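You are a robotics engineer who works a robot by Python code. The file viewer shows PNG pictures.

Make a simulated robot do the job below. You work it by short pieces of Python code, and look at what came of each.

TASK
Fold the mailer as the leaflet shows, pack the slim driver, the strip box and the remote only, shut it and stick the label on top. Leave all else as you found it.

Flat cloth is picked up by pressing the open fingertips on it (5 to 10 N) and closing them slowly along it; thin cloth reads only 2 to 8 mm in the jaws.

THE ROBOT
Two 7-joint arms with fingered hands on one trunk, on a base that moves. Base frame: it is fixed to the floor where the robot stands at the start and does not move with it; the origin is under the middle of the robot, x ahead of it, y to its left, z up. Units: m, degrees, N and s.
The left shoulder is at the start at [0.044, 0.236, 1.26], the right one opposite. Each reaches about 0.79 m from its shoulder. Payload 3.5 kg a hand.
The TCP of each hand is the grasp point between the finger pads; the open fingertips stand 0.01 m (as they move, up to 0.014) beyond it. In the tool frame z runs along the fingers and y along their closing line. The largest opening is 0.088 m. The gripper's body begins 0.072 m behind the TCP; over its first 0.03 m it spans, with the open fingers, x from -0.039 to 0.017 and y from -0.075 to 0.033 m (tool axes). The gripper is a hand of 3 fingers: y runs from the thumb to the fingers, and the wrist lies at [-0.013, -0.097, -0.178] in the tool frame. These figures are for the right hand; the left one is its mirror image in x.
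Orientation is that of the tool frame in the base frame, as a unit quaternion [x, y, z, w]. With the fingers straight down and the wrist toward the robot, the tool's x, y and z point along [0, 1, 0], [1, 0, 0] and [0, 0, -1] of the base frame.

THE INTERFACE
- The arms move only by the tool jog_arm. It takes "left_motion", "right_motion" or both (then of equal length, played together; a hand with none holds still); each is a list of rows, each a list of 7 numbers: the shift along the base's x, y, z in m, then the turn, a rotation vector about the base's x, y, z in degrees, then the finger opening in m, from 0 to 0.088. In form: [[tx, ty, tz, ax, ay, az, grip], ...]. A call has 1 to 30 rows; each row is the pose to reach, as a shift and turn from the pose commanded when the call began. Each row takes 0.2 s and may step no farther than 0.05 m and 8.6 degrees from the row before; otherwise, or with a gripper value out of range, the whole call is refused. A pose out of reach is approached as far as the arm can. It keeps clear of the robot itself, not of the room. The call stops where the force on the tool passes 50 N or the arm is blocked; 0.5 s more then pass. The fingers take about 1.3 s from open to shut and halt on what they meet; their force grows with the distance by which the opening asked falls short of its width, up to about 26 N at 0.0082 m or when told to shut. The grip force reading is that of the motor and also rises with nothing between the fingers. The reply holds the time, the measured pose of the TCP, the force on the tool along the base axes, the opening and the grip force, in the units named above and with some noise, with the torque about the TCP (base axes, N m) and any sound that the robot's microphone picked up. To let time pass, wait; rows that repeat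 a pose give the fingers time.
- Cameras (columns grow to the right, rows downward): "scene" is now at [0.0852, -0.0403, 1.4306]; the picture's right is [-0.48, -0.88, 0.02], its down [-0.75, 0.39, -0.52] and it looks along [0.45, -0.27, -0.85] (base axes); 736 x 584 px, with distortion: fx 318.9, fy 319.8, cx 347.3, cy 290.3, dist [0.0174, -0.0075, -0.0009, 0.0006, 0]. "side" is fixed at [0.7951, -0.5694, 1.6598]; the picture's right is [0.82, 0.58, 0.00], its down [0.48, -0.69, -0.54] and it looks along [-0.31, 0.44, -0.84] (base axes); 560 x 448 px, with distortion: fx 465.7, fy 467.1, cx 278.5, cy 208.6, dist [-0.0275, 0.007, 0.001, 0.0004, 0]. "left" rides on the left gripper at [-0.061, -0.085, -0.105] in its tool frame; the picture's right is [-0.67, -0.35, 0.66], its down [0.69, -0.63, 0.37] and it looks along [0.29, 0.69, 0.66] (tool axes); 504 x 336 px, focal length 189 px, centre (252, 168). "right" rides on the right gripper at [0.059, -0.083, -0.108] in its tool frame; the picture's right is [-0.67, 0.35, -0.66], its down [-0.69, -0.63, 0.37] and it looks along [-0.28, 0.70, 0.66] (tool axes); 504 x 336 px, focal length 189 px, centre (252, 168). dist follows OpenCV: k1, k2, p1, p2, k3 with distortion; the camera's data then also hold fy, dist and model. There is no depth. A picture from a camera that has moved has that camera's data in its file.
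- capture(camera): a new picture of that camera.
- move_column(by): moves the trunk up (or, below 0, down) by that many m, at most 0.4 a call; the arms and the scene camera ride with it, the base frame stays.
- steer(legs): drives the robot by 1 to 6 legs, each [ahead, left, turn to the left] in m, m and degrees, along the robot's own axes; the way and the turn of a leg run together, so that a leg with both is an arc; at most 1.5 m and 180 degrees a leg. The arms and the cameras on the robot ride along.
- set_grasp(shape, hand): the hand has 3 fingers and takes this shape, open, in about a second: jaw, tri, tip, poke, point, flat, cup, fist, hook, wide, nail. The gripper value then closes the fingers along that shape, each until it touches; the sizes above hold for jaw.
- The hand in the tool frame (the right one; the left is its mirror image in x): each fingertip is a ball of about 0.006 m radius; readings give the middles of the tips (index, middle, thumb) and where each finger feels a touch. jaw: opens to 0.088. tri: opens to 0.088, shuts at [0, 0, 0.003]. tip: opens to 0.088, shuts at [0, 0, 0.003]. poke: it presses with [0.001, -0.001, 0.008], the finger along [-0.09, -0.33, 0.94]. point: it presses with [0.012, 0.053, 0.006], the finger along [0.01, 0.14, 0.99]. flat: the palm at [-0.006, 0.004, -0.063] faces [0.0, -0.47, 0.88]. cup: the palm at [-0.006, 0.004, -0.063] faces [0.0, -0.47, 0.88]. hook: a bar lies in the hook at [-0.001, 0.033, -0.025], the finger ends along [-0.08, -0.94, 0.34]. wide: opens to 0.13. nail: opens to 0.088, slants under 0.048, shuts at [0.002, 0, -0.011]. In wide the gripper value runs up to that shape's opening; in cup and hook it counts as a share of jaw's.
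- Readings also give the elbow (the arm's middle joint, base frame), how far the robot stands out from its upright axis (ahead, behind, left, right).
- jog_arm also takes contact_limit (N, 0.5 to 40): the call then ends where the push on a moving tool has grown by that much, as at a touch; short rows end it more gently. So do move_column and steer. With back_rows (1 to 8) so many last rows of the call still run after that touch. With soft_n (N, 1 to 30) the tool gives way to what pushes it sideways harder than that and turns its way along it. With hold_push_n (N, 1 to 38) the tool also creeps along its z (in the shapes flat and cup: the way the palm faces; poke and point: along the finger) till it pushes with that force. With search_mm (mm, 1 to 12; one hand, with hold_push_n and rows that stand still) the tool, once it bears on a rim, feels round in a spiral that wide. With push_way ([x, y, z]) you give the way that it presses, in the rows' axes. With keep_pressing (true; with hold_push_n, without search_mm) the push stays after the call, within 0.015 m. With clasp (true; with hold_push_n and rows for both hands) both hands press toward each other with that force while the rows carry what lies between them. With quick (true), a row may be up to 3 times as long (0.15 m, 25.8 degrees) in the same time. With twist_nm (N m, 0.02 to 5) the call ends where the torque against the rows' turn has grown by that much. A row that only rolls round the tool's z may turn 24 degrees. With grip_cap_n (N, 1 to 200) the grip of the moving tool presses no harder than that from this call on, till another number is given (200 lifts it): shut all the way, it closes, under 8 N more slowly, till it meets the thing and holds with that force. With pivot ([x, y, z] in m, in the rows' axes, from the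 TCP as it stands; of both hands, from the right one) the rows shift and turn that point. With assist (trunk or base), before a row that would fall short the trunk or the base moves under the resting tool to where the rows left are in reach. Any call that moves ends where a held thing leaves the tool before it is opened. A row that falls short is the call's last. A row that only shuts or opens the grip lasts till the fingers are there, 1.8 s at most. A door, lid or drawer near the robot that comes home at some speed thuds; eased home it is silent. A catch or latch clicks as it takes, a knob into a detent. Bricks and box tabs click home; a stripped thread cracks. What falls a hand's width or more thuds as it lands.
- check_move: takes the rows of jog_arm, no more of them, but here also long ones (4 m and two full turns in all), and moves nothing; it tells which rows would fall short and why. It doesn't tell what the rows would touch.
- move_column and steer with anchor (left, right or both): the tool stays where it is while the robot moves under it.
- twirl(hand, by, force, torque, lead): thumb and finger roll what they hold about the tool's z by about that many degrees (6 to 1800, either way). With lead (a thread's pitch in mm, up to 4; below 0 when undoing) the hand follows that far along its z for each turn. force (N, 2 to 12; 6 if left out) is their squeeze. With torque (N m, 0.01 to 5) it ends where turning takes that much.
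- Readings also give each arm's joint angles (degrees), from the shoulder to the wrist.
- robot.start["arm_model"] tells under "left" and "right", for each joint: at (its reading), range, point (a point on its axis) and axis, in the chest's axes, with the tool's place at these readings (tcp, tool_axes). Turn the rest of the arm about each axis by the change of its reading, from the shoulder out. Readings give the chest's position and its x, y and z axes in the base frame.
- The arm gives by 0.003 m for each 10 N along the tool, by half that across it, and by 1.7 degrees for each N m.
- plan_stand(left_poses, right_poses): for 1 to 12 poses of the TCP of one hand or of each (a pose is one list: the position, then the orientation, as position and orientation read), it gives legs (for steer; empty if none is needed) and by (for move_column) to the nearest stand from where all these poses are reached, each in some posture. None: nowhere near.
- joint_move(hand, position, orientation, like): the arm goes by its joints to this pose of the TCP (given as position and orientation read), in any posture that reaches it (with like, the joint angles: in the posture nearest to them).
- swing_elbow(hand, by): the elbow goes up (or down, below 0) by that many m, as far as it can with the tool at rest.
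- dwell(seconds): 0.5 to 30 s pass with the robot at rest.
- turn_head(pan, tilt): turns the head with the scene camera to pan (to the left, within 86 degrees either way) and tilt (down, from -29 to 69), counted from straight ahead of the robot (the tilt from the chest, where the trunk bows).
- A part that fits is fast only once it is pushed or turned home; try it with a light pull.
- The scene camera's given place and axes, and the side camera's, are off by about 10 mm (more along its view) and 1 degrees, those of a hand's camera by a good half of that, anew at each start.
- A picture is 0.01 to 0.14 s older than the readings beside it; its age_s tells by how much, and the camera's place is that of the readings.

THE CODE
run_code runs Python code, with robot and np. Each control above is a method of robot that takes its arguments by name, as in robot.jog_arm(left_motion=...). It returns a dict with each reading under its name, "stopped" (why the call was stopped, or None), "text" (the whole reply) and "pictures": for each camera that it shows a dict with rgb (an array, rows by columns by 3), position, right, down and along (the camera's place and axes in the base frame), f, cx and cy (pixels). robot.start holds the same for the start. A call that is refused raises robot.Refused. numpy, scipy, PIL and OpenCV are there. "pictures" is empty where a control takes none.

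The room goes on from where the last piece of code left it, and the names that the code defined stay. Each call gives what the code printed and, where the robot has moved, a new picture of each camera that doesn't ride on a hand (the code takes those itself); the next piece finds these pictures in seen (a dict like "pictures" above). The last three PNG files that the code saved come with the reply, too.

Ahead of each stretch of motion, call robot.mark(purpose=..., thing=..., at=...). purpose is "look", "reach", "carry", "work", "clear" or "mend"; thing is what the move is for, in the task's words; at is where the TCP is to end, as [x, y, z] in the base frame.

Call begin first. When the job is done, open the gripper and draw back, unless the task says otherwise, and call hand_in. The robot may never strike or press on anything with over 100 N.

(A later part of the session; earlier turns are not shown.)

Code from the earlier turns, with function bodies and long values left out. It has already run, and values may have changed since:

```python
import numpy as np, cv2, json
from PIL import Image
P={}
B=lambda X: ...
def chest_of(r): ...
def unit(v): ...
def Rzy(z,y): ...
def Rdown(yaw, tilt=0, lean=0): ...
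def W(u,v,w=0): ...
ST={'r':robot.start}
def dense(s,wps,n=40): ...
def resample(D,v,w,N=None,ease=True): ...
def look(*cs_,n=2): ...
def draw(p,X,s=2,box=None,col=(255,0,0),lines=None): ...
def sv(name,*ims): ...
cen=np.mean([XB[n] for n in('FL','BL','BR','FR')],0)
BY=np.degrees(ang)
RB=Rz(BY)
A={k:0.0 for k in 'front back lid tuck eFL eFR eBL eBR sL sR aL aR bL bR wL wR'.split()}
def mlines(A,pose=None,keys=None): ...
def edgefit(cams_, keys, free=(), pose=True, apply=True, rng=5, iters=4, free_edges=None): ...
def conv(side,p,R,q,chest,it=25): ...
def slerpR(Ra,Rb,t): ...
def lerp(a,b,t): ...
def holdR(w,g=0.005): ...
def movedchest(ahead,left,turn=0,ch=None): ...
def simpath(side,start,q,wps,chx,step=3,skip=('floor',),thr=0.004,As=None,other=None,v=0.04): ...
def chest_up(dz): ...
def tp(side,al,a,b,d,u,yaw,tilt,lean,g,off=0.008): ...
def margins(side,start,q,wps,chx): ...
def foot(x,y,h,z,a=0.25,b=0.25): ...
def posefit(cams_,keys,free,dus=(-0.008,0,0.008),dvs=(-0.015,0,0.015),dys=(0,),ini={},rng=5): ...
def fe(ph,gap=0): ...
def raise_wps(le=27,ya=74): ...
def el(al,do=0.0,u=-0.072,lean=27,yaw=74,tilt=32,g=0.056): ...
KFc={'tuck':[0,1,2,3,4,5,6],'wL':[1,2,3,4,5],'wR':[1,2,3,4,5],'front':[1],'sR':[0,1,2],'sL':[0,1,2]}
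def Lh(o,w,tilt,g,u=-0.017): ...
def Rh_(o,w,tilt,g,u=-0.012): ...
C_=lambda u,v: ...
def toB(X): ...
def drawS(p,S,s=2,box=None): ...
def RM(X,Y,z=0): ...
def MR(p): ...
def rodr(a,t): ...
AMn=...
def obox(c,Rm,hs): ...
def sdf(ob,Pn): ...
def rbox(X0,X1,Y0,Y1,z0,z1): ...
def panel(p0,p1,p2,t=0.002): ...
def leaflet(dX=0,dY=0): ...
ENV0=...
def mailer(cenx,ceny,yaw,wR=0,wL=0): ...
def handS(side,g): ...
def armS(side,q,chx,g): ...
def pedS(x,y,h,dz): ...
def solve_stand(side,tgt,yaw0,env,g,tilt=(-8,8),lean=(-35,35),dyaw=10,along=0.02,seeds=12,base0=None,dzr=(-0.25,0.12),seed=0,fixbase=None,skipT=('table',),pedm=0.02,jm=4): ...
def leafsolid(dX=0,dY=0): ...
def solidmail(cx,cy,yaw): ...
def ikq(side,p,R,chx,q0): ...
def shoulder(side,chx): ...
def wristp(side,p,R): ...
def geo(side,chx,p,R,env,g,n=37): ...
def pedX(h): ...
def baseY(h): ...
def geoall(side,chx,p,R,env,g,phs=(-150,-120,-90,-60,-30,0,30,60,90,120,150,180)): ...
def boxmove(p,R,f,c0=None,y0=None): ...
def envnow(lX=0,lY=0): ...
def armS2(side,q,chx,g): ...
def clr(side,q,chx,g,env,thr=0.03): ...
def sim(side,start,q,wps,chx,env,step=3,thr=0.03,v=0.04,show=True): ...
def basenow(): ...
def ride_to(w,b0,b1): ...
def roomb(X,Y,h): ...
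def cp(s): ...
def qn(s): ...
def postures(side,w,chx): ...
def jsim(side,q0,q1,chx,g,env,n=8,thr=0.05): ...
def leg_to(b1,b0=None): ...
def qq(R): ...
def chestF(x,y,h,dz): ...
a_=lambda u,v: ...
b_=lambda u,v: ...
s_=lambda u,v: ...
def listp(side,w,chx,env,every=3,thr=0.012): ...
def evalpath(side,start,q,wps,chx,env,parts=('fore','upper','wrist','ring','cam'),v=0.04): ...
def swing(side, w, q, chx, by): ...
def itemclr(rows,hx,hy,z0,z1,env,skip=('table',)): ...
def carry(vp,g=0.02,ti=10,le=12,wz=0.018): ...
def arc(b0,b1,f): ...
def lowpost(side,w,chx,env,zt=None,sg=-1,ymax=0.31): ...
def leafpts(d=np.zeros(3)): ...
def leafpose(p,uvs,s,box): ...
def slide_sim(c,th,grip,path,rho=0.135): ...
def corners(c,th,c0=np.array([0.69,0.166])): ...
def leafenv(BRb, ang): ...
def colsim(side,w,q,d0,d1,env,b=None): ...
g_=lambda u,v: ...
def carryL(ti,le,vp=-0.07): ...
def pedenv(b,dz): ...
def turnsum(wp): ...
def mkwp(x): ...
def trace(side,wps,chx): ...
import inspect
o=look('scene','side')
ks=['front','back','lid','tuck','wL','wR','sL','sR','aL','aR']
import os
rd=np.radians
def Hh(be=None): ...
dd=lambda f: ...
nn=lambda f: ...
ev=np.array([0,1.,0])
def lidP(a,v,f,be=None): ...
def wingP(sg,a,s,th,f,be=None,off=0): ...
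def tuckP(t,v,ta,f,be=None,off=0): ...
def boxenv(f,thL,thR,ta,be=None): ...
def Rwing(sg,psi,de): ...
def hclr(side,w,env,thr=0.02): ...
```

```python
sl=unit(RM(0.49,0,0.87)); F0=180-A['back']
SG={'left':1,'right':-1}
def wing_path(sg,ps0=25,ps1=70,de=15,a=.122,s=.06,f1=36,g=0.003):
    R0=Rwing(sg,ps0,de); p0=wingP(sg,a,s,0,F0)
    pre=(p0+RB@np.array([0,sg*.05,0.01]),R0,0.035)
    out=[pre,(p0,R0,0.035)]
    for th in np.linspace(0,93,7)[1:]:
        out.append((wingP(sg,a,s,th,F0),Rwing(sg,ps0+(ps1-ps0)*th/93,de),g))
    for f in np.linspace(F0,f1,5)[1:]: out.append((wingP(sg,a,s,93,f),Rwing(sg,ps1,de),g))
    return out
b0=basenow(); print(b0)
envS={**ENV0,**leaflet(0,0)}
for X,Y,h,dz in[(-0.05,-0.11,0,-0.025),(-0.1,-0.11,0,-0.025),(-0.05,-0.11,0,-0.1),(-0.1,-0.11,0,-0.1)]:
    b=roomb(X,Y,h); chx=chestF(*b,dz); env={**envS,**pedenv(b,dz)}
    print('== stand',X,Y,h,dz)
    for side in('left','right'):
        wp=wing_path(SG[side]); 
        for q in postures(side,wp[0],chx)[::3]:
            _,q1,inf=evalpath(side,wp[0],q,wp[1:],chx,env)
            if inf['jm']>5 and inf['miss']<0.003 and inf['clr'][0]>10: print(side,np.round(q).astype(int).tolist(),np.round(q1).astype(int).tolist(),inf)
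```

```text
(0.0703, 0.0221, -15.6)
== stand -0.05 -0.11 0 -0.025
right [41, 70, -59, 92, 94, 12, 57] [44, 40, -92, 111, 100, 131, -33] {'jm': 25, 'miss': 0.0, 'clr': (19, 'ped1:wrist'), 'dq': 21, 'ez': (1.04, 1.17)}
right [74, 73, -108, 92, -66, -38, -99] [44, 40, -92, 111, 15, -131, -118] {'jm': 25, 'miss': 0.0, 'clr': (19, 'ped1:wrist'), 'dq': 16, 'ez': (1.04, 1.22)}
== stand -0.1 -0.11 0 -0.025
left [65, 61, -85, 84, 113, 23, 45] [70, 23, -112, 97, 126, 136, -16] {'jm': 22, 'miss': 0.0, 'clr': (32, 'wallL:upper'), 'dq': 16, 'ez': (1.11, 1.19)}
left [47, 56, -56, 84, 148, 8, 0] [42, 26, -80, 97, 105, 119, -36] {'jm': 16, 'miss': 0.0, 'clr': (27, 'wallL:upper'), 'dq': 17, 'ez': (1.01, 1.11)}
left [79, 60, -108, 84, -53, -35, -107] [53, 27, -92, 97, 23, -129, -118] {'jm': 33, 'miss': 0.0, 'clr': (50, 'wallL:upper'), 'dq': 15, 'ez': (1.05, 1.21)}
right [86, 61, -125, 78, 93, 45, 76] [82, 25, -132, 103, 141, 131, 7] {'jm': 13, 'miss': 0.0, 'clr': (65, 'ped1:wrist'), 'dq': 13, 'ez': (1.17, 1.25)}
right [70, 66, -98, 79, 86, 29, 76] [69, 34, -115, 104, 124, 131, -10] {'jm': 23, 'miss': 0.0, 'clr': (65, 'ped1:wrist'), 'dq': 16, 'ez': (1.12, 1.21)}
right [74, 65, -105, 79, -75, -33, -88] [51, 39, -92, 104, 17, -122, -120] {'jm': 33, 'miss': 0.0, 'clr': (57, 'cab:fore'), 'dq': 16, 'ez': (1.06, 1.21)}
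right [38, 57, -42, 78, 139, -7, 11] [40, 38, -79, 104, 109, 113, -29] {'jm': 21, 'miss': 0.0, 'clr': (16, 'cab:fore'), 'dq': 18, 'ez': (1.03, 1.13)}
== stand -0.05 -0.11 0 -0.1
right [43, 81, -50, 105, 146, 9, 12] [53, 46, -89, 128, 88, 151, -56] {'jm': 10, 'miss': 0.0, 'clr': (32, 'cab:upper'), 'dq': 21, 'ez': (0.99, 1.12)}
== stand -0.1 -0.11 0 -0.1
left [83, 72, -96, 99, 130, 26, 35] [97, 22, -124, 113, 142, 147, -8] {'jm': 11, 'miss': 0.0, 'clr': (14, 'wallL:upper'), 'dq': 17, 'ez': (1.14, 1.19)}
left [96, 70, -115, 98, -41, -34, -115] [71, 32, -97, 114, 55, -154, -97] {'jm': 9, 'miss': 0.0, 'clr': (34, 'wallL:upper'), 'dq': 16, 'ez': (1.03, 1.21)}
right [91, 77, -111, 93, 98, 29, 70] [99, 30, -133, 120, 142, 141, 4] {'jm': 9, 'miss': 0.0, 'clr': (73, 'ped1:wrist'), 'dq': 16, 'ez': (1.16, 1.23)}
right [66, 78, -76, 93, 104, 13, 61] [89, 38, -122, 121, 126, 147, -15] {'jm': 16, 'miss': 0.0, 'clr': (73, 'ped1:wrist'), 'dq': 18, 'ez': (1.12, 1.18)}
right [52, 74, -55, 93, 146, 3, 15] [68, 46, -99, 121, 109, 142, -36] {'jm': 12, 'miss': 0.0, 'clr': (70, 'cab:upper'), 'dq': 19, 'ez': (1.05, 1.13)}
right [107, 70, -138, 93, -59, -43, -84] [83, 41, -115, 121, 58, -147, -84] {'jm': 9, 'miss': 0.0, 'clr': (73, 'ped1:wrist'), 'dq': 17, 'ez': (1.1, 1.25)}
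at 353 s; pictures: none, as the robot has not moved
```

```python
def Rtuck(sg,psi,de):
    # thumb on top, fingers below; z forward (turned inward by psi), pitched down by de
    h=np.array([np.cos(rd(psi)),-sg*np.sin(rd(psi)),0]); z=h*np.cos(rd(de))+np.array([0,0,-np.sin(rd(de))])
    return RB@Rzy(z,[0,0,-1])
def thumb_to(pt,R,g): return pt-R@np.array([0,-(g/2+.0065),.002])
def tuck_path(sg,v,psi=15,f=38,t=.053):
    R0=Rtuck(sg,psi,f-12); p0=tuckP(t,v,0,f); out=[(p0+RB@dd(f)*.06,R0,.035),(p0,R0,.035)]
    for ta in(20,40,55): out.append((tuckP(t,v,ta,f),Rtuck(sg,psi,f-12-ta*.2),.003))
    for ta,ff,de in[(70,37,20),(88,35,28),(104,33,35),(100,20,38)]:
        R=Rtuck(sg,psi,de); out.append((thumb_to(tuckP(t,v,ta,ff,off=.0075),R,.04),R,.04))
    R=Rtuck(sg,psi,55); out+= [(lidP(.19,v,26),R,.01),(lidP(.155,v,24),R,0.003),(lidP(.155,v,2),R,0.003)]
    return out
def stop_path(sg,v,hd=75,tilt=10,lean=12,g=0.003):
    R=Rdown(BY-sg*hd,tilt,-sg*lean); p=W(.104,v,.06)
    return [(W(.0,sg*.2,.17),slerpR(Rwing(sg,70,15),R,.55),.02),(W(.125,sg*.15,.12),R,g),(p+RB@np.array([.012,0,.005]),R,g),(p,R,g)]
for sg,side in((1,'left'),(-1,'right')):
  for hd,tilt,lean in[(75,10,12),(75,10,-12),(60,10,0),(60,0,0),(70,10,0),(80,20,0),(90,20,0)]:
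    w=stop_path(sg,sg*.07,hd,tilt,lean)[-1]
    print(side,hd,tilt,lean,'wrist',B(w[0]+w[1]@np.array([sg*.013,-.097,-.178])).round(3),hclr(side,w,boxenv(42,90,90,0),.02))
```

```text
left 75 10 12 wrist [0.12  0.204 0.212] {'lid:th': -2, 'lid:thB': 3, 'lid:idx': 8, 'back:idxT': 1, 'back:mid': 16, 'back:thT': 2, 'back:th': -3, 'back:thB': 4, 'back:idx': 2, 'back:midT': 14, 'sL:th': 18, 'sL:thB': 17}
left 75 10 -12 wrist [0.048 0.186 0.217] {'lid:palm': 9, 'lid:mid': 14, 'lid:th': -10, 'lid:thB': -10, 'lid:cam': 15, 'lid:ring': 17, 'lid:idx': -1, 'back:idxT': 2, 'back:mid': 13, 'back:thT': 3, 'back:th': -10, 'back:thB': 3, 'back:idx': -2, 'back:midT': 15, 'wL:palm': 12, 'wL:cam': 9, 'wL:ring': 18, 'wL2:palm': 11, 'wL2:th': 19, 'wL2:thB': 10, 'wL2:cam': 9, 'wL2:ring': 18, 'sL:th': 18, 'sL:thB': 17}
left 60 10 0 wrist [0.052 0.186 0.218] {'lid:palm': 14, 'lid:th': -11, 'lid:thB': -8, 'lid:cam': -2, 'lid:idx': 8, 'back:idxT': 4, 'back:mid': 18, 'back:thT': 0, 'back:th': -9, 'back:thB': 3, 'back:idx': 4, 'back:midT': 16, 'wL:palm': 17, 'wL:cam': -8, 'wL2:palm': 16, 'wL2:th': 20, 'wL2:thB': 13, 'wL2:cam': -8, 'sL:th': 19, 'sL:thB': 18}
left 60 0 0 wrist [0.067 0.161 0.238] {'lid:th': -10, 'lid:thB': -2, 'lid:cam': -15, 'lid:idx': 11, 'back:idxT': 4, 'back:mid': 19, 'back:thT': 0, 'back:th': -10, 'back:thB': 7, 'back:idx': 5, 'back:midT': 16, 'wL:cam': -12, 'wL2:cam': -12}
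left 70 10 0 wrist [0.073 0.193 0.218] {'lid:mid': 19, 'lid:th': -9, 'lid:thB': -5, 'lid:cam': 10, 'lid:idx': 5, 'back:idxT': 2, 'back:mid': 16, 'back:thT': 2, 'back:th': -11, 'back:thB': 2, 'back:idx': 2, 'back:midT': 15, 'wL:cam': 10, 'wL2:th': 20, 'wL2:thB': 13, 'wL2:cam': 10, 'sL:th': 17, 'sL:thB': 16}
left 80 20 0 wrist [0.09  0.222 0.194] {'lid:mid': 16, 'lid:th': -9, 'lid:thB': -7, 'lid:idx': 2, 'back:idxT': 1, 'back:mid': 13, 'back:thT': 3, 'back:th': -9, 'back:thB': -4, 'back:idx': -1, 'back:midT': 14, 'wL2:thB': 7, 'sL:th': 11, 'sL:thB': 7}
left 90 20 0 wrist [0.117 0.222 0.194] {'lid:mid': 13, 'lid:th': -3, 'lid:thB': -2, 'lid:idx': 0, 'back:idxT': -1, 'back:mid': 10, 'back:thT': 4, 'back:th': -4, 'back:thB': -2, 'back:idx': -3, 'back:midT': 13, 'wL2:thB': 13, 'sL:th': 13, 'sL:thB': 10}
right 75 10 12 wrist [ 0.12  -0.204  0.212] {'lid:th': -2, 'lid:thB': 3, 'lid:idx': 8, 'back:idxT': 1, 'back:mid': 16, 'back:thT': 2, 'back:th': -3, 'back:thB': 4, 'back:idx': 2, 'back:midT': 14, 'sR:th': 18, 'sR:thB': 17}
right 75 10 -12 wrist [ 0.048 -0.186  0.217] {'lid:palm': 9, 'lid:mid': 14, 'lid:th': -10, 'lid:thB': -10, 'lid:cam': 15, 'lid:ring': 17, 'lid:idx': -1, 'back:idxT': 2, 'back:mid': 13, 'back:thT': 3, 'back:th': -10, 'back:thB': 3, 'back:idx': -2, 'back:midT': 15, 'wR:palm': 12, 'wR:cam': 9, 'wR:ring': 18, 'wR2:palm': 11, 'wR2:th': 19, 'wR2:thB': 10, 'wR2:cam': 9, 'wR2:ring': 18, 'sR:th': 18, 'sR:thB': 17}
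right 60 10 0 wrist [ 0.052 -0.186  0.218] {'lid:palm': 14, 'lid:th': -11, 'lid:thB': -8, 'lid:cam': -2, 'lid:idx': 8, 'back:idxT': 4, 'back:mid': 18, 'back:thT': 0, 'back:th': -9, 'back:thB': 3, 'back:idx': 4, 'back:midT': 16, 'wR:palm': 17, 'wR:cam': -8, 'wR2:palm': 16, 'wR2:th': 20, 'wR2:thB': 13, 'wR2:cam': -8, 'sR:th': 19, 'sR:thB': 18}
right 60 0 0 wrist [ 0.067 -0.161  0.238] {'lid:th': -10, 'lid:thB': -2, 'lid:cam': -15, 'lid:idx': 11, 'back:idxT': 4, 'back:mid': 19, 'back:thT': 0, 'back:th': -10, 'back:thB': 7, 'back:idx': 5, 'back:midT': 16, 'wR:cam': -12, 'wR2:cam': -12}
right 70 10 0 wrist [ 0.073 -0.193  0.218] {'lid:mid': 19, 'lid:th': -9, 'lid:thB': -5, 'lid:cam': 10, 'lid:idx': 5, 'back:idxT': 2, 'back:mid': 16, 'back:thT': 2, 'back:th': -11, 'back:thB': 2, 'back:idx': 2, 'back:midT': 15, 'wR:cam': 10, 'wR2:th': 20, 'wR2:thB': 13, 'wR2:cam': 10, 'sR:th': 17, 'sR:thB': 16}
right 80 20 0 wrist [ 0.09  -0.222  0.194] {'lid:mid': 16, 'lid:th': -9, 'lid:thB': -7, 'lid:idx': 2, 'back:idxT': 1, 'back:mid': 13, 'back:thT': 3, 'back:th': -9, 'back:thB': -4, 'back:idx': -1, 'back:midT': 14, 'wR2:thB': 7, 'sR:th': 11, 'sR:thB': 7}
right 90 20 0 wrist [ 0.117 -0.222  0.194] {'lid:mid': 13, 'lid:th': -3, 'lid:thB': -2, 'lid:idx': 0, 'back:idxT': -1, 'back:mid': 10, 'back:thT': 4, 'back:th': -4, 'back:thB': -2, 'back:idx': -3, 'back:midT': 13, 'wR2:thB': 13, 'sR:th': 13, 'sR:thB': 10}
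at 353 s; pictures: none, as the robot has not moved
```

```python
def stop_pose(sg,hd,tilt,lean,g,v=.095,w=.06,du=0):
    R=Rdown(BY-sg*hd,tilt,-sg*lean); pf=W(.088+w*.074+.0015+.0065+du,sg*v,w)
    # nearest fingertip to the wall sits at pf
    ts=[R@np.array([-sg*.005,g/2+.0065,.002]),R@np.array([sg*.009,g/2+.0065,.003])]
    t=min(ts,key=lambda x:(x@RB)[0]); return (pf-t,R,g)
res=[]
for hd in(30,40,50,60):
  for tilt in(0,15,30):
    for lean in(-30,-15,0,15):
      for g in(.06,.075,.088):
        for v in(.085,.1,.112):
          w=stop_pose(1,hd,tilt,lean,g,v); o=hclr('left',w,boxenv(45,90,90,0),.03)
          o={k:x for k,x in o.items() if k not in('back:idxT','back:midT')}
          m=min([x+(8 if k in('back:idx','back:mid') else 0) for k,x in o.items()]+[30]); res.append((m,hd,tilt,lean,g,v,B(w[0]+w[1]@np.array([.013,-.097,-.178])).round(3).tolist(),min(o,key=o.get)))
res.sort(key=lambda x:-x[0])
for r in res[:25]: print(r)
```

```text
(6, 60, 0, 15, 0.06, 0.085, [0.089, 0.233, 0.229], 'back:idx')
(6, 60, 0, 15, 0.06, 0.1, [0.089, 0.248, 0.229], 'back:idx')
(6, 60, 0, 15, 0.06, 0.112, [0.089, 0.26, 0.229], 'back:idx')
(5, 50, 0, 15, 0.06, 0.1, [0.064, 0.243, 0.229], 'back:idx')
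(5, 50, 0, 15, 0.06, 0.112, [0.064, 0.255, 0.229], 'back:idx')
(4, 60, 0, 15, 0.075, 0.085, [0.085, 0.239, 0.229], 'back:idx')
(4, 60, 0, 15, 0.075, 0.1, [0.085, 0.254, 0.229], 'back:idx')
(4, 60, 0, 15, 0.075, 0.112, [0.085, 0.266, 0.229], 'back:idx')
(4, 60, 30, 15, 0.06, 0.112, [0.056, 0.317, 0.14], 'back:idx')
(4, 60, 30, 15, 0.075, 0.112, [0.052, 0.323, 0.136], 'back:idx')
(3, 40, 0, 15, 0.06, 0.1, [0.039, 0.235, 0.229], 'back:idx')
(3, 40, 0, 15, 0.06, 0.112, [0.039, 0.247, 0.229], 'back:idx')
(3, 50, 0, 15, 0.06, 0.085, [0.064, 0.228, 0.229], 'back:idx')
(3, 60, 0, 15, 0.088, 0.085, [0.082, 0.245, 0.229], 'back:idx')
(3, 60, 0, 15, 0.088, 0.1, [0.082, 0.26, 0.229], 'back:idx')
(3, 60, 0, 15, 0.088, 0.112, [0.082, 0.272, 0.229], 'back:idx')
(3, 60, 15, 15, 0.06, 0.085, [0.069, 0.267, 0.189], 'back:idx')
(3, 60, 15, 15, 0.06, 0.1, [0.069, 0.282, 0.189], 'back:idx')
(3, 60, 15, 15, 0.06, 0.112, [0.069, 0.294, 0.189], 'back:idx')
(3, 60, 15, 15, 0.075, 0.112, [0.066, 0.3, 0.187], 'back:idx')
(3, 60, 15, 15, 0.088, 0.112, [0.063, 0.305, 0.185], 'back:idx')
(3, 60, 30, 15, 0.088, 0.112, [0.05, 0.328, 0.133], 'back:idx')
(2, 30, 0, 15, 0.06, 0.112, [0.017, 0.234, 0.229], 'back:idx')
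(2, 50, 0, 15, 0.075, 0.085, [0.059, 0.234, 0.229], 'back:idx')
(2, 50, 0, 15, 0.075, 0.1, [0.059, 0.249, 0.229], 'back:idx')
at 353 s; pictures: none, as the robot has not moved
```

```python
def stop_path(sg,hd=45,tilt=10,lean=10,g=.065,v=.10):
    w=stop_pose(sg,hd,tilt,lean,g,v); R=w[1]; Rw=Rwing(sg,70,15)
    return [(W(-.085,sg*.135,.13),Rw,.025),(W(-.05,sg*.20,.15),slerpR(Rw,R,.4),.04),(W(.05,sg*.2,.14),slerpR(Rw,R,.85),g),(w[0]+RB@np.array([.02,sg*.01,.035]),R,g),w]
def tuck_pre(sg,v,psi):
    Rw=Rwing(sg,70,15); tp=tuck_path(sg,v,psi)
    return [(W(-.085,sg*.135,.13),Rw,.025),(W(-.14,sg*.13,.19),slerpR(Rw,tp[0][1],.4),.035)]+tp
print(hclr('left',stop_pose(1,45,10,10,.065,.1),boxenv(45,90,90,0),.02))
import time; t0=time.time()
def evalstand(X,Y,h,dz,stop,psi=15,de=15,verbose=False):
    b=roomb(X,Y,h); chx=chestF(*b,dz); env={**envS,**pedenv(b,dz)}; out={}
    for side in('left','right'):
        sg=SG[side]; wp=wing_path(sg,de=de); wp+= stop_path(sg) if side==stop else tuck_pre(sg,-sg*.07,psi)
        best=None
        for q0 in([79,60,-108,84,-53,-35,-107],[55,62,-75,84,-60,-25,-100],[100,60,-130,84,-55,-40,-90]):
            q,pts,ok=conv(side,wp[0][0],wp[0][1],np.array(q0,float),chx,80)
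            if not ok or q[5]>0: continue
            _,q1,inf=evalpath(side,wp[0],q,wp[1:],chx,env)
            sc=min(inf['jm']/15,inf['clr'][0]/45)-inf['miss']*100
            if best is None or sc>best[0]: best=(round(sc,2),np.round(q).astype(int).tolist(),np.round(q1).astype(int).tolist(),inf)
        out[side]=best
    return out
for stop,hs in(('right',(0,12)),('left',(0,-12))):
  for h in hs:
    for X,Y,dz in[(-0.06,-0.12,-0.025),(-0.1,-0.12,-0.025),(-0.1,-0.12,-0.08)]:
        r=evalstand(X,Y,h,dz,stop); print(stop,X,Y,h,dz); [print('    ',k,v) for k,v in r.items()]
print(time.time()-t0)
```

```text
{'lid:palm': 17, 'lid:mid': 11, 'lid:idx': -2, 'back:idxT': 0, 'back:mid': 10, 'back:idx': -2, 'back:midT': 10, 'wL2:palm': 18, 'wL2:idx': 15, 'sL:idxT': 19, 'sL:mid': 18, 'sL:thT': 18, 'sL:th': 17, 'sL:thB': 18, 'sL:idx': 8, 'sL:midT': 19}
right -0.06 -0.12 0 -0.025
     left (-2.29, [91, 60, -129, 94, -44, -51, -99], [48, -14, -35, 68, 72, -138, -88], {'jm': 0, 'miss': 0.008, 'clr': (-67, 'ped2:upper'), 'dq': 25, 'ez': (0.93, 1.26)})
     right (0.0, [76, 70, -109, 91, -64, -38, -99], [90, 35, -143, 66, -102, -33, -116], {'jm': 0, 'miss': 0.0, 'clr': (0, 'ped3:wrist'), 'dq': 16, 'ez': (1.04, 1.3)})
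right -0.1 -0.12 0 -0.025
     left (-1.51, [90, 55, -128, 83, -48, -47, -93], [57, -12, -34, 56, 70, -127, -98], {'jm': 0, 'miss': 0.002, 'clr': (-59, 'ped3:upper'), 'dq': 16, 'ez': (0.94, 1.25)})
     right (0.0, [76, 65, -107, 80, -71, -34, -90], [86, 29, -144, 49, -113, -39, -96], {'jm': 0, 'miss': 0.0, 'clr': (37, 'ped1:wrist'), 'dq': 16, 'ez': (1.06, 1.29)})
right -0.1 -0.12 0 -0.08
     left (-3.24, [88, 69, -109, 95, -47, -32, -114], [59, -15, -27, 67, 82, -152, -80], {'jm': 0, 'miss': 0.02, 'clr': (-56, 'ped3:upper'), 'dq': 35, 'ez': (0.88, 1.21)})
     right (0.0, [85, 74, -107, 91, -66, -29, -98], [100, 38, -143, 67, -113, -33, -103], {'jm': 0, 'miss': 0.0, 'clr': (45, 'ped1:wrist'), 'dq': 17, 'ez': (1.04, 1.27)})
right -0.06 -0.12 12 -0.025
     left (-1.64, [92, 43, -126, 80, -50, -44, -94], [62, -21, -46, 50, 74, -120, -100], {'jm': 0, 'miss': 0.004, 'clr': (-56, 'ped3:upper'), 'dq': 19, 'ez': (0.95, 1.24)})
     right (-0.11, [70, 87, -111, 101, -60, -46, -99], [89, 53, -143, 81, -90, -31, -136], {'jm': 0, 'miss': 0.0, 'clr': (-5, 'ped3:wrist'), 'dq': 17, 'ez': (1.04, 1.3)})
right -0.1 -0.12 12 -0.025
     left (-0.36, [91, 37, -125, 67, -59, -39, -83], [79, -23, -55, 26, 85, -101, -115], {'jm': 0, 'miss': 0.0, 'clr': (-16, 'ped3:upper'), 'dq': 17, 'ez': (0.98, 1.24)})
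     right (0.2, [48, 83, -78, 91, -72, -29, -102], [83, 52, -134, 68, -114, -29, -114], {'jm': 8, 'miss': 0.0, 'clr': (9, 'cab:fore'), 'dq': 17, 'ez': (1.03, 1.27)})
right -0.1 -0.12 12 -0.08
     left (-2.79, [101, 45, -125, 80, -52, -36, -91], [73, -22, -36, 46, 77, -127, -99], {'jm': 0, 'miss': 0.015, 'clr': (-58, 'ped3:upper'), 'dq': 17, 'ez': (0.9, 1.24)})
     right (0.22, [54, 93, -77, 101, -65, -26, -107], [95, 61, -135, 82, -117, -23, -116], {'jm': 5, 'miss': 0.0, 'clr': (10, 'cab:upper'), 'dq': 23, 'ez': (1.0, 1.25)})
left -0.06 -0.12 0 -0.025
     left (-0.49, [91, 60, -129, 94, -44, -51, -99], [92, 29, -143, 66, -96, -29, -120], {'jm': 0, 'miss': 0.0, 'clr': (-22, 'ped1:wrist'), 'dq': 15, 'ez': (1.04, 1.3)})
     right (-3.79, [89, 65, -131, 90, -55, -50, -89], [36, -18, -22, 80, 65, -154, -91], {'jm': 0, 'miss': 0.021, 'clr': (-76, 'ped2:upper'), 'dq': 19, 'ez': (0.93, 1.26)})
left -0.1 -0.12 0 -0.025
     left (0.0, [78, 60, -108, 84, -56, -35, -105], [88, 24, -144, 49, -112, -34, -97], {'jm': 0, 'miss': 0.0, 'clr': (16, 'ped1:wrist'), 'dq': 17, 'ez': (1.04, 1.29)})
     right (-1.79, [88, 59, -129, 79, -59, -47, -82], [48, -9, -29, 69, 72, -139, -95], {'jm': 0, 'miss': 0.005, 'clr': (-58, 'ped3:upper'), 'dq': 25, 'ez': (0.94, 1.25)})
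left -0.1 -0.12 0 -0.08
     left (0.0, [88, 69, -109, 95, -47, -32, -114], [101, 33, -143, 67, -109, -28, -105], {'jm': 0, 'miss': 0.0, 'clr': (30, 'ped1:wrist'), 'dq': 16, 'ez': (1.01, 1.28)})
     right (-5.61, [85, 74, -107, 91, -66, -29, -98], [46, -23, -10, 78, 66, -164, -89], {'jm': 0, 'miss': 0.039, 'clr': (-77, 'ped2:upper'), 'dq': 51, 'ez': (0.87, 1.21)})
left -0.06 -0.12 -12 -0.025
     left (-0.53, [73, 83, -111, 105, -47, -48, -111], [91, 47, -143, 82, -78, -29, -143], {'jm': 0, 'miss': 0.0, 'clr': (-24, 'ped3:wrist'), 'dq': 16, 'ez': (1.01, 1.3)})
     right (-1.84, [90, 47, -127, 77, -62, -44, -83], [50, -17, -38, 65, 71, -135, -97], {'jm': 0, 'miss': 0.006, 'clr': (-56, 'ped2:upper'), 'dq': 21, 'ez': (0.94, 1.25)})
left -0.1 -0.12 -12 -0.025
     left (0.2, [54, 79, -83, 96, -53, -32, -119], [87, 45, -138, 70, -100, -27, -122], {'jm': 3, 'miss': 0.0, 'clr': (15, 'ped3:wrist'), 'dq': 16, 'ez': (1.0, 1.28)})
     right (0.0, [89, 41, -126, 63, -70, -41, -71], [64, -14, -45, 50, 77, -118, -106], {'jm': 0, 'miss': 0.0, 'clr': (25, 'cab:upper'), 'dq': 18, 'ez': (1.01, 1.24)})
left -0.1 -0.12 -12 -0.08
     left (0.0, [83, 88, -111, 106, -46, -38, -114], [100, 53, -141, 83, -98, -23, -128], {'jm': 0, 'miss': 0.0, 'clr': (29, 'ped3:wrist'), 'dq': 18, 'ez': (0.98, 1.28)})
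     right (0.0, [100, 49, -126, 76, -66, -37, -79], [71, -8, -49, 63, 94, -130, -90], {'jm': 0, 'miss': 0.0, 'clr': (45, 'cab:upper'), 'dq': 18, 'ez': (0.98, 1.24)})
26.155302047729492
at 353 s; pictures: none, as the robot has not moved
```

```python
X,Y,h,dz=-0.1,-0.12,-6,-0.04
b=roomb(X,Y,h); chx=chestF(*b,dz); env={**envS,**pedenv(b,dz)}
for psi in(-10,15,40,65):
    tp=tuck_path(-1,.07,psi)
    for i in(1,4,8):
        print('psi',psi,'wp',i,'wrist',MR(tp[i][0]+tp[i][1]@np.array([-.013,-.097,-.178])).round(2)); listp('right',tp[i],chx,env,every=3)
print(AMn['right']['rg'])
```

```text
psi -10 wp 1 wrist [ 0.24 -0.04  1.17]
  q6 -1 [([64, -3, -52, 93, 87, -152, -37], [0.18, -0.3, 1.06]), ([93, 11, -79, 94, 96, -111, -38], [0.23, -0.33, 1.2]), ([128, 7, -113, 93, 108, -62, -48], [0.19, -0.25, 1.36]), ([147, -5, -131, 93, 128, -35, -65], [0.12, -0.18, 1.39])]
  q6 1 [([66, -2, -53, 93, 143, 150, 19], [0.19, -0.3, 1.06]), ([115, 12, -101, 94, -124, 81, 91], [0.22, -0.29, 1.31]), ([154, -12, -138, 92, -44, 26, 84], [0.09, -0.15, 1.39]), ([149, -7, -133, 92, -63, 32, 94], [0.11, -0.17, 1.39])]
psi -10 wp 4 wrist [ 0.2  -0.04  1.1 ]
  q6 -1 [([52, -4, -58, 95, 54, -139, -51], [0.14, -0.3, 1.01]), ([77, 6, -78, 95, 76, -124, -32], [0.21, -0.32, 1.11]), ([104, 6, -101, 95, 85, -95, -26], [0.23, -0.28, 1.24]), ([129, -4, -121, 95, 93, -61, -26], [0.18, -0.2, 1.33])]
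  q6 1 [([53, -3, -60, 95, 130, 139, 25], [0.15, -0.3, 1.01]), ([103, 6, -100, 95, -153, 96, 96], [0.23, -0.29, 1.23]), ([122, -1, -116, 95, -128, 70, 116], [0.2, -0.23, 1.31]), ([141, -13, -131, 94, -104, 43, 130], [0.13, -0.15, 1.35])]
psi -10 wp 8 wrist [ 0.26 -0.04  1.04]
  q6 -1 [([52, -4, -57, 79, 66, -122, -61], [0.14, -0.3, 1.01]), ([75, 5, -83, 80, 84, -98, -52], [0.21, -0.32, 1.1]), ([99, 3, -108, 80, 97, -68, -53], [0.22, -0.28, 1.2]), ([118, -8, -130, 79, 117, -40, -63], [0.19, -0.21, 1.27])]
  q6 1 [([79, 5, -87, 80, -151, 94, 72], [0.21, -0.32, 1.12]), ([97, 3, -106, 80, -123, 71, 88], [0.23, -0.28, 1.2]), ([114, -5, -125, 79, -93, 46, 97], [0.2, -0.22, 1.26]), ([124, -14, -137, 79, -67, 31, 92], [0.17, -0.18, 1.28])]
psi 15 wp 1 wrist [ 0.24 -0.09  1.17]
  q6 -1 [([45, -10, -37, 102, 66, -149, -85], [0.12, -0.28, 0.99]), ([78, 17, -67, 104, 85, -113, -68], [0.22, -0.38, 1.14]), ([109, 21, -98, 104, 89, -73, -66], [0.23, -0.35, 1.3]), ([144, 4, -131, 103, 97, -23, -70], [0.14, -0.22, 1.41])]
  q6 1 [([48, -7, -39, 102, 130, 147, -20], [0.13, -0.3, 1.0]), ([103, 22, -92, 104, -137, 80, 68], [0.23, -0.36, 1.27]), ([133, 12, -121, 103, -107, 39, 93], [0.18, -0.27, 1.39]), ([150, -2, -137, 103, -81, 13, 97], [0.12, -0.19, 1.41])]
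psi 15 wp 4 wrist [ 0.2 -0.1  1.1]
  q6 -1 [([42, 2, -53, 107, 45, -120, -91], [0.11, -0.34, 0.97]), ([81, 19, -85, 108, 64, -97, -59], [0.22, -0.38, 1.15]), ([121, 9, -120, 107, 64, -57, -35], [0.21, -0.27, 1.33])]
  q6 1 [([47, 5, -56, 107, 148, 119, 14], [0.13, -0.36, 0.99]), ([120, 9, -119, 107, -147, 58, 112], [0.21, -0.28, 1.32]), ([139, -5, -133, 107, -144, 36, 144], [0.15, -0.19, 1.37]), ([143, -8, -136, 106, -146, 32, 154], [0.13, -0.17, 1.37])]
psi 15 wp 8 wrist [ 0.25 -0.09  1.04]
  q6 -1 [([41, -2, -49, 88, 59, -122, -95], [0.11, -0.32, 0.97]), ([64, 11, -73, 89, 76, -101, -81], [0.19, -0.37, 1.06]), ([89, 13, -100, 89, 85, -72, -76], [0.23, -0.34, 1.17]), ([112, 3, -124, 89, 95, -41, -77], [0.22, -0.27, 1.27])]
  q6 1 [([73, 13, -83, 89, -154, 91, 47], [0.21, -0.37, 1.1]), ([92, 12, -103, 89, -130, 68, 67], [0.23, -0.33, 1.19]), ([111, 3, -123, 89, -107, 42, 82], [0.22, -0.27, 1.26])]
psi 40 wp 1 wrist [ 0.26 -0.14  1.17]
  q6 -1 [([43, -6, -31, 106, 73, -141, -115], [0.12, -0.31, 0.98]), ([81, 27, -72, 108, 85, -88, -102], [0.22, -0.43, 1.17]), ([130, 20, -123, 107, 84, -26, -95], [0.19, -0.32, 1.39]), ([144, 7, -139, 106, 31, -2, -40], [0.14, -0.24, 1.42])]
  q6 1 [([44, -5, -32, 106, 144, 141, -44], [0.12, -0.31, 0.98]), ([108, 29, -100, 108, -124, 55, 52], [0.22, -0.39, 1.3]), ([142, 9, -136, 107, -115, 6, 100], [0.15, -0.25, 1.41])]
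psi 40 wp 4 wrist [ 0.22 -0.16  1.1 ]
  q6 -1 [([40, 10, -47, 111, 54, -104, -124], [0.11, -0.39, 0.97]), ([78, 30, -84, 112, 58, -72, -95], [0.21, -0.44, 1.15]), ([114, 21, -119, 112, 43, -42, -60], [0.22, -0.35, 1.31]), ([132, 6, -137, 111, 16, -31, -17], [0.18, -0.25, 1.37])]
  q6 1 []
psi 40 wp 8 wrist [ 0.27 -0.13  1.04]
  q6 -1 [([45, 8, -52, 92, 69, -113, -121], [0.13, -0.37, 0.99]), ([68, 19, -78, 93, 79, -86, -112], [0.2, -0.4, 1.09]), ([92, 18, -105, 93, 86, -57, -107], [0.23, -0.37, 1.2]), ([114, 6, -130, 92, 94, -25, -107], [0.22, -0.28, 1.28])]
  q6 1 [([78, 20, -89, 93, -140, 75, 28], [0.22, -0.4, 1.13]), ([88, 20, -100, 93, -129, 63, 38], [0.23, -0.38, 1.18]), ([98, 17, -111, 93, -119, 50, 47], [0.24, -0.35, 1.22]), ([107, 12, -122, 92, -109, 36, 55], [0.23, -0.31, 1.26]), ([115, 5, -132, 92, -97, 23, 61], [0.22, -0.27, 1.29])]
psi 65 wp 1 wrist [ 0.29 -0.18  1.17]
  q6 -1 [([44, -6, -22, 102, 85, -143, -142], [0.12, -0.31, 0.98]), ([67, 26, -55, 104, 93, -95, -140], [0.2, -0.44, 1.1]), ([102, 35, -96, 104, 99, -49, -145], [0.22, -0.43, 1.28])]
  q6 1 [([42, -10, -20, 102, 145, 147, -81], [0.11, -0.29, 0.98]), ([100, 35, -94, 104, -109, 51, 8], [0.22, -0.44, 1.27]), ([130, 23, -129, 103, -49, 11, -6], [0.19, -0.33, 1.39]), ([136, 16, -137, 103, 21, 9, -69], [0.18, -0.3, 1.4])]
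psi 65 wp 4 wrist [ 0.27 -0.2   1.1 ]
  q6 -1 [([36, 7, -33, 106, 71, -105, -161], [0.09, -0.38, 0.96]), ([91, 36, -98, 108, 69, -36, -134], [0.22, -0.46, 1.22]), ([117, 25, -128, 107, 7, -12, -61], [0.22, -0.36, 1.33]), ([124, 18, -137, 107, -35, -16, -10], [0.21, -0.32, 1.35])]
  q6 1 [([53, 26, -54, 107, -150, 80, -17], [0.15, -0.46, 1.04]), ([88, 37, -95, 108, -130, 38, 24], [0.22, -0.46, 1.21]), ([109, 30, -119, 107, -143, 17, 66], [0.22, -0.4, 1.3])]
psi 65 wp 8 wrist [ 0.3  -0.16  1.04]
  q6 -1 [([37, 0, -35, 89, 67, -121, -158], [0.09, -0.34, 0.96]), ([55, 18, -61, 90, 81, -96, -149], [0.17, -0.41, 1.03]), ([78, 24, -89, 90, 90, -67, -147], [0.22, -0.42, 1.14]), ([100, 19, -116, 90, 100, -38, -150], [0.24, -0.36, 1.24])]
  q6 1 [([63, 21, -70, 90, -146, 86, -18], [0.19, -0.42, 1.07]), ([96, 21, -111, 90, -106, 44, 9], [0.23, -0.38, 1.22]), ([114, 9, -134, 89, -66, 17, 5], [0.22, -0.29, 1.28])]
[[ -66.  170.]
 [ -23.  147.]
 [-147.  147.]
 [   2.  144.]
 [-164.  164.]
 [-164.  164.]
 [-172.  172.]]
at 353 s; pictures: none, as the robot has not moved
```

```python
def Rtuck(sg,psi,de):
    z=np.array([np.cos(rd(psi)),-sg*np.sin(rd(psi)),0]); return RB@rodr(ev,rd(de))@Rzy(z,[0,0,-1])
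def tuck_path(sg,v,psi=40,f=38,t=.053):
    R0=Rtuck(sg,psi,f-12); p0=tuckP(t,v,0,f); out=[(p0+RB@dd(f)*.055,R0,.035),(p0,R0,.035)]
    for ta in(20,40,55): out.append((tuckP(t,v,ta,f),Rtuck(sg,psi,f-12-ta*.2),.003))
    for ta,ff,de in[(70,37,20),(88,35,30),(104,33,38),(100,20,40)]:
        R=Rtuck(sg,psi,de); out.append((thumb_to(tuckP(t,v,ta,ff,off=.0075),R,.04),R,.04))
    R=Rtuck(sg,psi*.7,60); out+= [(lidP(.19,v,26),R,.01),(lidP(.155,v,24),R,0.003),(lidP(.155,v,2),R,0.003)]
    return out
for psi in(25,40):
  tp=tuck_path(-1,.07,psi)
  for i,(ta,f) in zip(range(1,9),[(0,38),(20,38),(40,38),(55,38),(70,37),(88,35),(104,33),(100,20)]):
    print(psi,ta,f,B(tp[i][0]).round(3),hclr('right',tp[i],boxenv(f,90,90,ta),.012))
def tuck_pre(sg,v,psi,ps1=70):
    Rw=Rwing(sg,ps1,15); tp=tuck_path(sg,v,psi)
    return [(W(-.085,sg*.135,.13),Rw,.025),(W(-.135,sg*.13,.21),slerpR(Rw,tp[0][1],.4),.035)]+tp
for stop,hs in(('left',(-8,-16)),):
  for h in hs:
    for X,Y,dz in[(-0.1,-0.10,-0.025),(-0.13,-0.10,-0.06),(-0.1,-0.10,-0.08)]:
        r=evalstand(X,Y,h,dz,stop,psi=40); print(stop,X,Y,h,dz); [print('    ',k,v) for k,v in r.items()]
```

```text
25 0 38 [-0.08   0.07   0.223] {'tuck:th': 10}
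25 20 38 [-0.088  0.07   0.207] {'tuck:idxT': 0, 'tuck:mid': 8, 'tuck:thT': 1, 'tuck:th': 6, 'tuck:idx': 6, 'tuck:midT': 0}
25 40 38 [-0.091  0.07   0.189] {'tuck:idxT': 1, 'tuck:mid': 4, 'tuck:thT': 0, 'tuck:th': 8, 'tuck:idx': 3, 'tuck:midT': -1}
25 55 38 [-0.089  0.07   0.175] {'tuck:idxT': 1, 'tuck:mid': -1, 'tuck:thT': -2, 'tuck:th': 9, 'tuck:idx': -1, 'tuck:midT': -2}
25 70 37 [-0.099  0.069  0.142] {'tuck:thT': 0, 'tuck:th': 10}
25 88 35 [-0.096  0.069  0.124] {'tuck:thT': 0}
25 104 33 [-0.089  0.069  0.111] {'tuck:thT': 0, 'tuck:th': 11, 'fr:idxT': 5, 'fr:midT': 11}
25 100 20 [-0.098  0.069  0.075] {'tuck:thT': 0, 'tuck:th': 9, 'fr:thT': 3, 'fr:th': 9}
40 0 38 [-0.08   0.07   0.223] {'tuck:th': 10, 'tuck:thB': 10}
40 20 38 [-0.088  0.07   0.207] {'tuck:idxT': 0, 'tuck:mid': 8, 'tuck:thT': 1, 'tuck:th': 6, 'tuck:idx': 6, 'tuck:midT': 0}
40 40 38 [-0.091  0.07   0.189] {'tuck:idxT': 1, 'tuck:mid': 4, 'tuck:thT': 0, 'tuck:th': 8, 'tuck:idx': 4, 'tuck:midT': -2}
40 55 38 [-0.089  0.07   0.175] {'tuck:idxT': 2, 'tuck:mid': -1, 'tuck:thT': -2, 'tuck:th': 8, 'tuck:idx': 0, 'tuck:midT': -3}
40 70 37 [-0.099  0.069  0.141] {'tuck:thT': 0, 'tuck:th': 8}
40 88 35 [-0.096  0.069  0.124] {'tuck:thT': 0, 'tuck:th': 10}
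40 104 33 [-0.088  0.069  0.111] {'tuck:thT': 0, 'tuck:th': 9, 'fr:idxT': 5}
40 100 20 [-0.098  0.069  0.075] {'tuck:thT': 0, 'tuck:th': 7, 'fr:thT': 3, 'fr:th': 8}
left -0.1 -0.1 -8 -0.025
     left (0.0, [76, 71, -109, 93, -46, -41, -111], [90, 35, -143, 63, -98, -29, -116], {'jm': 0, 'miss': 0.0, 'clr': (8, 'ped1:wrist'), 'dq': 16, 'ez': (1.02, 1.3)})
     right (0.33, [79, 53, -108, 67, -86, -32, -75], [59, 7, -50, 66, 100, -102, -116], {'jm': 5, 'miss': 0.0, 'clr': (33, 'ped1:wrist'), 'dq': 18, 'ez': (0.99, 1.2)})
left -0.13 -0.1 -8 -0.06
     left (0.0, [83, 73, -109, 92, -47, -35, -112], [95, 37, -142, 62, -109, -29, -104], {'jm': 0, 'miss': 0.0, 'clr': (40, 'wallL:upper'), 'dq': 16, 'ez': (1.03, 1.28)})
     right (0.4, [85, 53, -109, 65, -91, -29, -68], [72, 12, -59, 63, 112, -96, -118], {'jm': 6, 'miss': 0.0, 'clr': (32, 'cab:upper'), 'dq': 19, 'ez': (1.01, 1.2)})
left -0.1 -0.1 -8 -0.08
     left (0.0, [86, 79, -110, 103, -40, -38, -119], [101, 44, -141, 78, -98, -23, -123], {'jm': 0, 'miss': 0.0, 'clr': (21, 'wallL:upper'), 'dq': 17, 'ez': (0.98, 1.28)})
     right (-2.77, [99, 57, -128, 80, -68, -39, -77], [49, -18, -7, 76, 88, -156, -96], {'jm': 0, 'miss': 0.015, 'clr': (-57, 'ped3:upper'), 'dq': 35, 'ez': (0.88, 1.24)})
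left -0.1 -0.1 -16 -0.025
     left (0.22, [52, 83, -84, 100, -47, -37, -122], [86, 50, -135, 75, -95, -23, -132], {'jm': 6, 'miss': 0.0, 'clr': (10, 'ped3:wrist'), 'dq': 16, 'ez': (0.99, 1.28)})
     right (0.73, [88, 35, -127, 53, -79, -41, -59], [74, 2, -71, 52, 116, -86, -129], {'jm': 11, 'miss': 0.0, 'clr': (41, 'ped1:wrist'), 'dq': 21, 'ez': (1.07, 1.23)})
left -0.13 -0.1 -16 -0.06
     left (0.07, [59, 86, -83, 100, -45, -31, -124], [94, 51, -139, 74, -102, -24, -119], {'jm': 1, 'miss': 0.0, 'clr': (17, 'wallL:upper'), 'dq': 19, 'ez': (0.99, 1.27)})
     right (0.8, [88, 37, -113, 50, -100, -32, -52], [78, -1, -61, 46, 115, -95, -127], {'jm': 12, 'miss': 0.0, 'clr': (47, 'cab:upper'), 'dq': 27, 'ez': (1.03, 1.19)})
left -0.1 -0.1 -16 -0.08
     left (0.0, [83, 92, -112, 110, -41, -41, -117], [99, 58, -139, 88, -89, -20, -139], {'jm': 0, 'miss': 0.0, 'clr': (21, 'wallL:upper'), 'dq': 19, 'ez': (0.96, 1.27)})
     right (0.27, [90, 48, -107, 69, -92, -25, -71], [75, 5, -60, 65, 113, -99, -114], {'jm': 4, 'miss': 0.0, 'clr': (22, 'cab:upper'), 'dq': 20, 'ez': (0.99, 1.2)})
at 353 s; pictures: none, as the robot has not moved
```

```python
X,Y,h,dz=-0.11,-0.115,-10,-0.04
b=roomb(X,Y,h); chx=chestF(*b,dz); env={**envS,**pedenv(b,dz)}
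def stop_path(sg,hd=45,tilt=10,lean=10,g=.065,v=.10,ps1=65):
    w=stop_pose(sg,hd,tilt,lean,g,v); R=w[1]; Rw=Rwing(sg,ps1-15,20)
    return [(W(-.075,sg*.145,.125),Rw,.025),(W(-.03,sg*.19,.13),slerpR(Rw,R,.45),.04),(W(.06,sg*.185,.12),slerpR(Rw,R,.88),g),(w[0]+RB@np.array([.02,sg*.01,.025]),R,g),w]
for hd,tilt,lean in[(45,10,10),(45,30,15),(35,25,25),(30,20,35),(55,30,15),(20,10,40)]:
    w=stop_pose(1,hd,tilt,lean,.065,.105); print(hd,tilt,lean,B(w[0]+w[1]@np.array([.013,-.097,-.178])).round(3),hclr('left',w,boxenv(45,90,90,0),.012))
    wp=wing_path(1,ps1=65)+stop_path(1,hd,tilt,lean,.065,.105)
    for q0 in([79,60,-108,84,-53,-35,-107],[55,62,-75,84,-60,-25,-100]):
        q,pts,ok=conv('left',wp[0][0],wp[0][1],np.array(q0,float),chx,80)
        _,q1,inf=evalpath('left',wp[0],q,wp[1:],chx,env); print('    ',np.round(q).astype(int).tolist(),np.round(q1).astype(int).tolist(),inf)
```

```text
45 10 10 [0.019 0.256 0.208] {'lid:mid': 12, 'lid:idx': -2, 'back:idxT': 0, 'back:mid': 10, 'back:idx': -2, 'back:midT': 10, 'sL:idx': 7}
     [77, 76, -109, 95, -50, -39, -109] [92, 41, -144, 67, -99, -30, -116] {'jm': 0, 'miss': 0.0, 'clr': (44, 'wallL:upper'), 'dq': 16, 'ez': (1.06, 1.28)}
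     [59, 77, -84, 95, -51, -29, -123] [91, 43, -140, 67, -105, -27, -115] {'jm': 3, 'miss': 0.0, 'clr': (23, 'wallL:upper'), 'dq': 18, 'ez': (1.03, 1.26)}
45 30 15 [0.003 0.293 0.139] {'lid:mid': 12, 'lid:idx': -3, 'back:idxT': 0, 'back:mid': 7, 'back:idx': -7, 'back:midT': 11, 'sL:idx': -1}
     [77, 76, -109, 95, -50, -39, -109] [81, 38, -146, 58, -73, -60, -124] {'jm': 0, 'miss': 0.0, 'clr': (44, 'wallL:upper'), 'dq': 16, 'ez': (1.06, 1.24)}
     [59, 77, -84, 95, -51, -29, -123] [78, 42, -136, 58, -83, -54, -125] {'jm': 9, 'miss': 0.0, 'clr': (23, 'wallL:upper'), 'dq': 17, 'ez': (1.02, 1.23)}
35 25 25 [-0.001  0.289  0.143] {'lid:idx': -1, 'back:idxT': 0, 'back:mid': 9, 'back:idx': -6, 'back:midT': 9, 'sL:thT': 9, 'sL:idx': 1}
     [77, 76, -109, 95, -50, -39, -109] [83, 39, -146, 61, -73, -56, -116] {'jm': 0, 'miss': 0.0, 'clr': (44, 'wallL:upper'), 'dq': 16, 'ez': (1.06, 1.25)}
     [59, 77, -84, 95, -51, -29, -123] [78, 44, -133, 61, -86, -48, -117] {'jm': 12, 'miss': 0.0, 'clr': (23, 'wallL:upper'), 'dq': 17, 'ez': (1.02, 1.23)}
30 20 35 [0.008 0.295 0.142] {'lid:idx': 3, 'back:idxT': 0, 'back:mid': 9, 'back:idx': -2, 'back:midT': 8, 'sL:thT': 5, 'sL:idx': 5}
     [77, 76, -109, 95, -50, -39, -109] [81, 38, -146, 57, -78, -58, -99] {'jm': 0, 'miss': 0.0, 'clr': (44, 'wallL:upper'), 'dq': 16, 'ez': (1.06, 1.25)}
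     [59, 77, -84, 95, -51, -29, -123] [77, 43, -131, 57, -94, -50, -99] {'jm': 14, 'miss': 0.0, 'clr': (23, 'wallL:upper'), 'dq': 17, 'ez': (1.02, 1.22)}
55 30 15 [0.037 0.307 0.139] {'lid:idx': -1, 'back:idxT': 0, 'back:mid': 11, 'back:idx': -4, 'sL:idx': 3}
     [77, 76, -109, 95, -50, -39, -109] [76, 34, -146, 41, -85, -69, -105] {'jm': 0, 'miss': 0.0, 'clr': (44, 'wallL:upper'), 'dq': 19, 'ez': (1.06, 1.23)}
     [59, 77, -84, 95, -51, -29, -123] [75, 36, -138, 41, -94, -66, -105] {'jm': 7, 'miss': 0.0, 'clr': (23, 'wallL:upper'), 'dq': 19, 'ez': (1.02, 1.22)}
20 10 40 [-0.002  0.28   0.161] {'lid:idx': 4, 'back:idxT': -1, 'back:mid': 7, 'back:idx': -1, 'back:midT': 5, 'sL:thT': -5, 'sL:th': 3, 'sL:idx': 6}
     [77, 76, -109, 95, -50, -39, -109] [86, 40, -145, 65, -78, -47, -95] {'jm': 0, 'miss': 0.0, 'clr': (44, 'wallL:upper'), 'dq': 16, 'ez': (1.06, 1.26)}
     [59, 77, -84, 95, -51, -29, -123] [79, 47, -126, 66, -98, -35, -96] {'jm': 17, 'miss': 0.0, 'clr': (23, 'wallL:upper'), 'dq': 21, 'ez': (1.02, 1.22)}
at 353 s; pictures: none, as the robot has not moved
```

```python
PS1=65
def tuck_pre(sg,v,psi,ps1=PS1):
    Rw=Rwing(sg,ps1-12,20); tp=tuck_path(sg,v,psi)
    return [(W(-.075,sg*.145,.125),Rw,.025),(W(-.115,sg*.15,.2),slerpR(Rw,tp[0][1],.4),.035),(W(-.135,sg*.06,.255),slerpR(Rw,tp[0][1],.75),.035)]+tp
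def seqs(side,psi=40,v=.07): 
    sg=SG[side]; return wing_path(sg,ps1=PS1)+(stop_path(1,30,20,35,.07,.105) if side=='left' else tuck_pre(-1,v,psi))
def evalstand(X,Y,h,dz,psi=40):
    b=roomb(X,Y,h); chx=chestF(*b,dz); env={**envS,**pedenv(b,dz)}; out={}
    for side in('left','right'):
        wp=seqs(side,psi); L_=[]
        for q0 in([79,60,-108,84,-53,-35,-107],[60,62,-85,84,-60,-25,-100],[100,60,-130,84,-55,-40,-90]):
            q,pts,ok=conv(side,wp[0][0],wp[0][1],np.array(q0,float),chx,80)
            if not ok or q[5]>0: continue
            _,q1,inf=evalpath(side,wp[0],q,wp[1:],chx,env)
            sc=min(inf['jm']/12,inf['clr'][0]/50)-inf['miss']*100
            L_.append((round(sc,2),np.round(q).astype(int).tolist(),np.round(q1).astype(int).tolist(),inf))
        out[side]=max(L_,key=lambda x:x[0]) if L_ else (-9,)
    return out
res=[]
for X in(-0.08,-0.11,-0.14):
  for Y in(-0.13,-0.16):
    for h in(-6,-14):
      for dz in(-0.025,-0.055):
        r=evalstand(X,Y,h,dz); res.append((min(r['left'][0],r['right'][0]),X,Y,h,dz,r))
res.sort(key=lambda x:-x[0])
for x in res[:7]: print(x[:5]); [print('    ',k,v) for k,v in x[5].items()]
print({k:v for k,v in ST['r'].items() if 'stand' in k or 'out' in k})
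```

```text
(1.16, -0.11, -0.16, -14, -0.025)
     left (1.16, [54, 84, -87, 92, -67, -33, -101], [69, 51, -128, 55, -98, -55, -96], {'jm': 17, 'miss': 0.0, 'clr': (58, 'wallL:upper'), 'dq': 17, 'ez': (1.05, 1.23)})
     right (1.17, [90, 33, -125, 59, -66, -38, -75], [84, -9, -84, 34, 132, -78, -137], {'jm': 14, 'miss': 0.0, 'clr': (65, 'ped1:wrist'), 'dq': 19, 'ez': (1.12, 1.27)})
(1.0, -0.11, -0.16, -14, -0.055)
     left (1.0, [58, 90, -87, 97, -64, -31, -104], [76, 57, -130, 66, -97, -52, -101], {'jm': 12, 'miss': 0.0, 'clr': (51, 'wallL:upper'), 'dq': 18, 'ez': (1.05, 1.22)})
     right (1.0, [85, 43, -104, 68, -76, -23, -90], [85, -3, -76, 46, 124, -82, -127], {'jm': 12, 'miss': 0.0, 'clr': (68, 'cab:fore'), 'dq': 17, 'ez': (1.08, 1.22)})
(0.92, -0.14, -0.16, -6, -0.055)
     left (0.92, [66, 73, -86, 82, -78, -21, -98], [76, 37, -135, 38, -101, -59, -79], {'jm': 11, 'miss': 0.0, 'clr': (59, 'wallL:upper'), 'dq': 18, 'ez': (1.06, 1.21)})
     right (0.92, [83, 51, -104, 69, -74, -25, -90], [84, 6, -78, 48, 126, -80, -126], {'jm': 11, 'miss': 0.0, 'clr': (76, 'cab:fore'), 'dq': 17, 'ez': (1.09, 1.23)})
(0.88, -0.14, -0.13, -14, -0.055)
     left (0.88, [62, 83, -88, 92, -59, -28, -110], [78, 49, -133, 56, -95, -53, -95], {'jm': 12, 'miss': 0.0, 'clr': (44, 'wallL:upper'), 'dq': 17, 'ez': (1.05, 1.22)})
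     right (1.42, [87, 37, -111, 52, -96, -28, -60], [88, -4, -82, 36, 135, -83, -137], {'jm': 17, 'miss': 0.0, 'clr': (77, 'cab:fore'), 'dq': 24, 'ez': (1.09, 1.25)})
(0.8, -0.11, -0.13, -14, -0.025)
     left (0.8, [57, 82, -89, 94, -57, -34, -111], [72, 47, -132, 57, -91, -54, -100], {'jm': 13, 'miss': 0.0, 'clr': (40, 'wallL:upper'), 'dq': 17, 'ez': (1.04, 1.23)})
     right (1.17, [82, 38, -109, 57, -90, -30, -69], [80, -2, -78, 44, 123, -81, -132], {'jm': 14, 'miss': 0.0, 'clr': (62, 'cab:fore'), 'dq': 20, 'ez': (1.08, 1.22)})
(0.75, -0.11, -0.16, -6, -0.025)
     left (1.08, [61, 73, -87, 84, -73, -26, -101], [71, 36, -133, 40, -100, -58, -85], {'jm': 13, 'miss': 0.0, 'clr': (54, 'wallL:upper'), 'dq': 17, 'ez': (1.05, 1.22)})
     right (0.75, [79, 51, -106, 72, -68, -30, -95], [74, 5, -72, 54, 115, -81, -122], {'jm': 9, 'miss': 0.0, 'clr': (58, 'ped1:wrist'), 'dq': 16, 'ez': (1.08, 1.21)})
(0.72, -0.08, -0.16, -14, -0.025)
     left (0.8, [53, 88, -88, 99, -62, -37, -106], [71, 54, -130, 66, -92, -54, -106], {'jm': 15, 'miss': 0.0, 'clr': (40, 'ped3:wrist'), 'dq': 17, 'ez': (1.04, 1.24)})
     right (0.72, [81, 43, -106, 71, -70, -28, -95], [74, -3, -71, 52, 112, -84, -123], {'jm': 10, 'miss': 0.0, 'clr': (36, 'ped1:wrist'), 'dq': 16, 'ez': (1.07, 1.2)})
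{'stands out': [0.582, 0.254, 0.531, 0.493], "left joints allow a turn about the tool's z of": [70.0, -90.0], "right joints allow a turn about the tool's z of": [170.0, -40.0], 'right hand out of reach, approached as far as the arm can': 'row 1', 'left hand out of reach, approached as far as the arm can': 'row 7 (row 7: joint 6, 7 at its end (1 is at the shoulder); short by 0.01 m and 0.0 degrees)'}
at 353 s; pictures: none, as the robot has not moved
```

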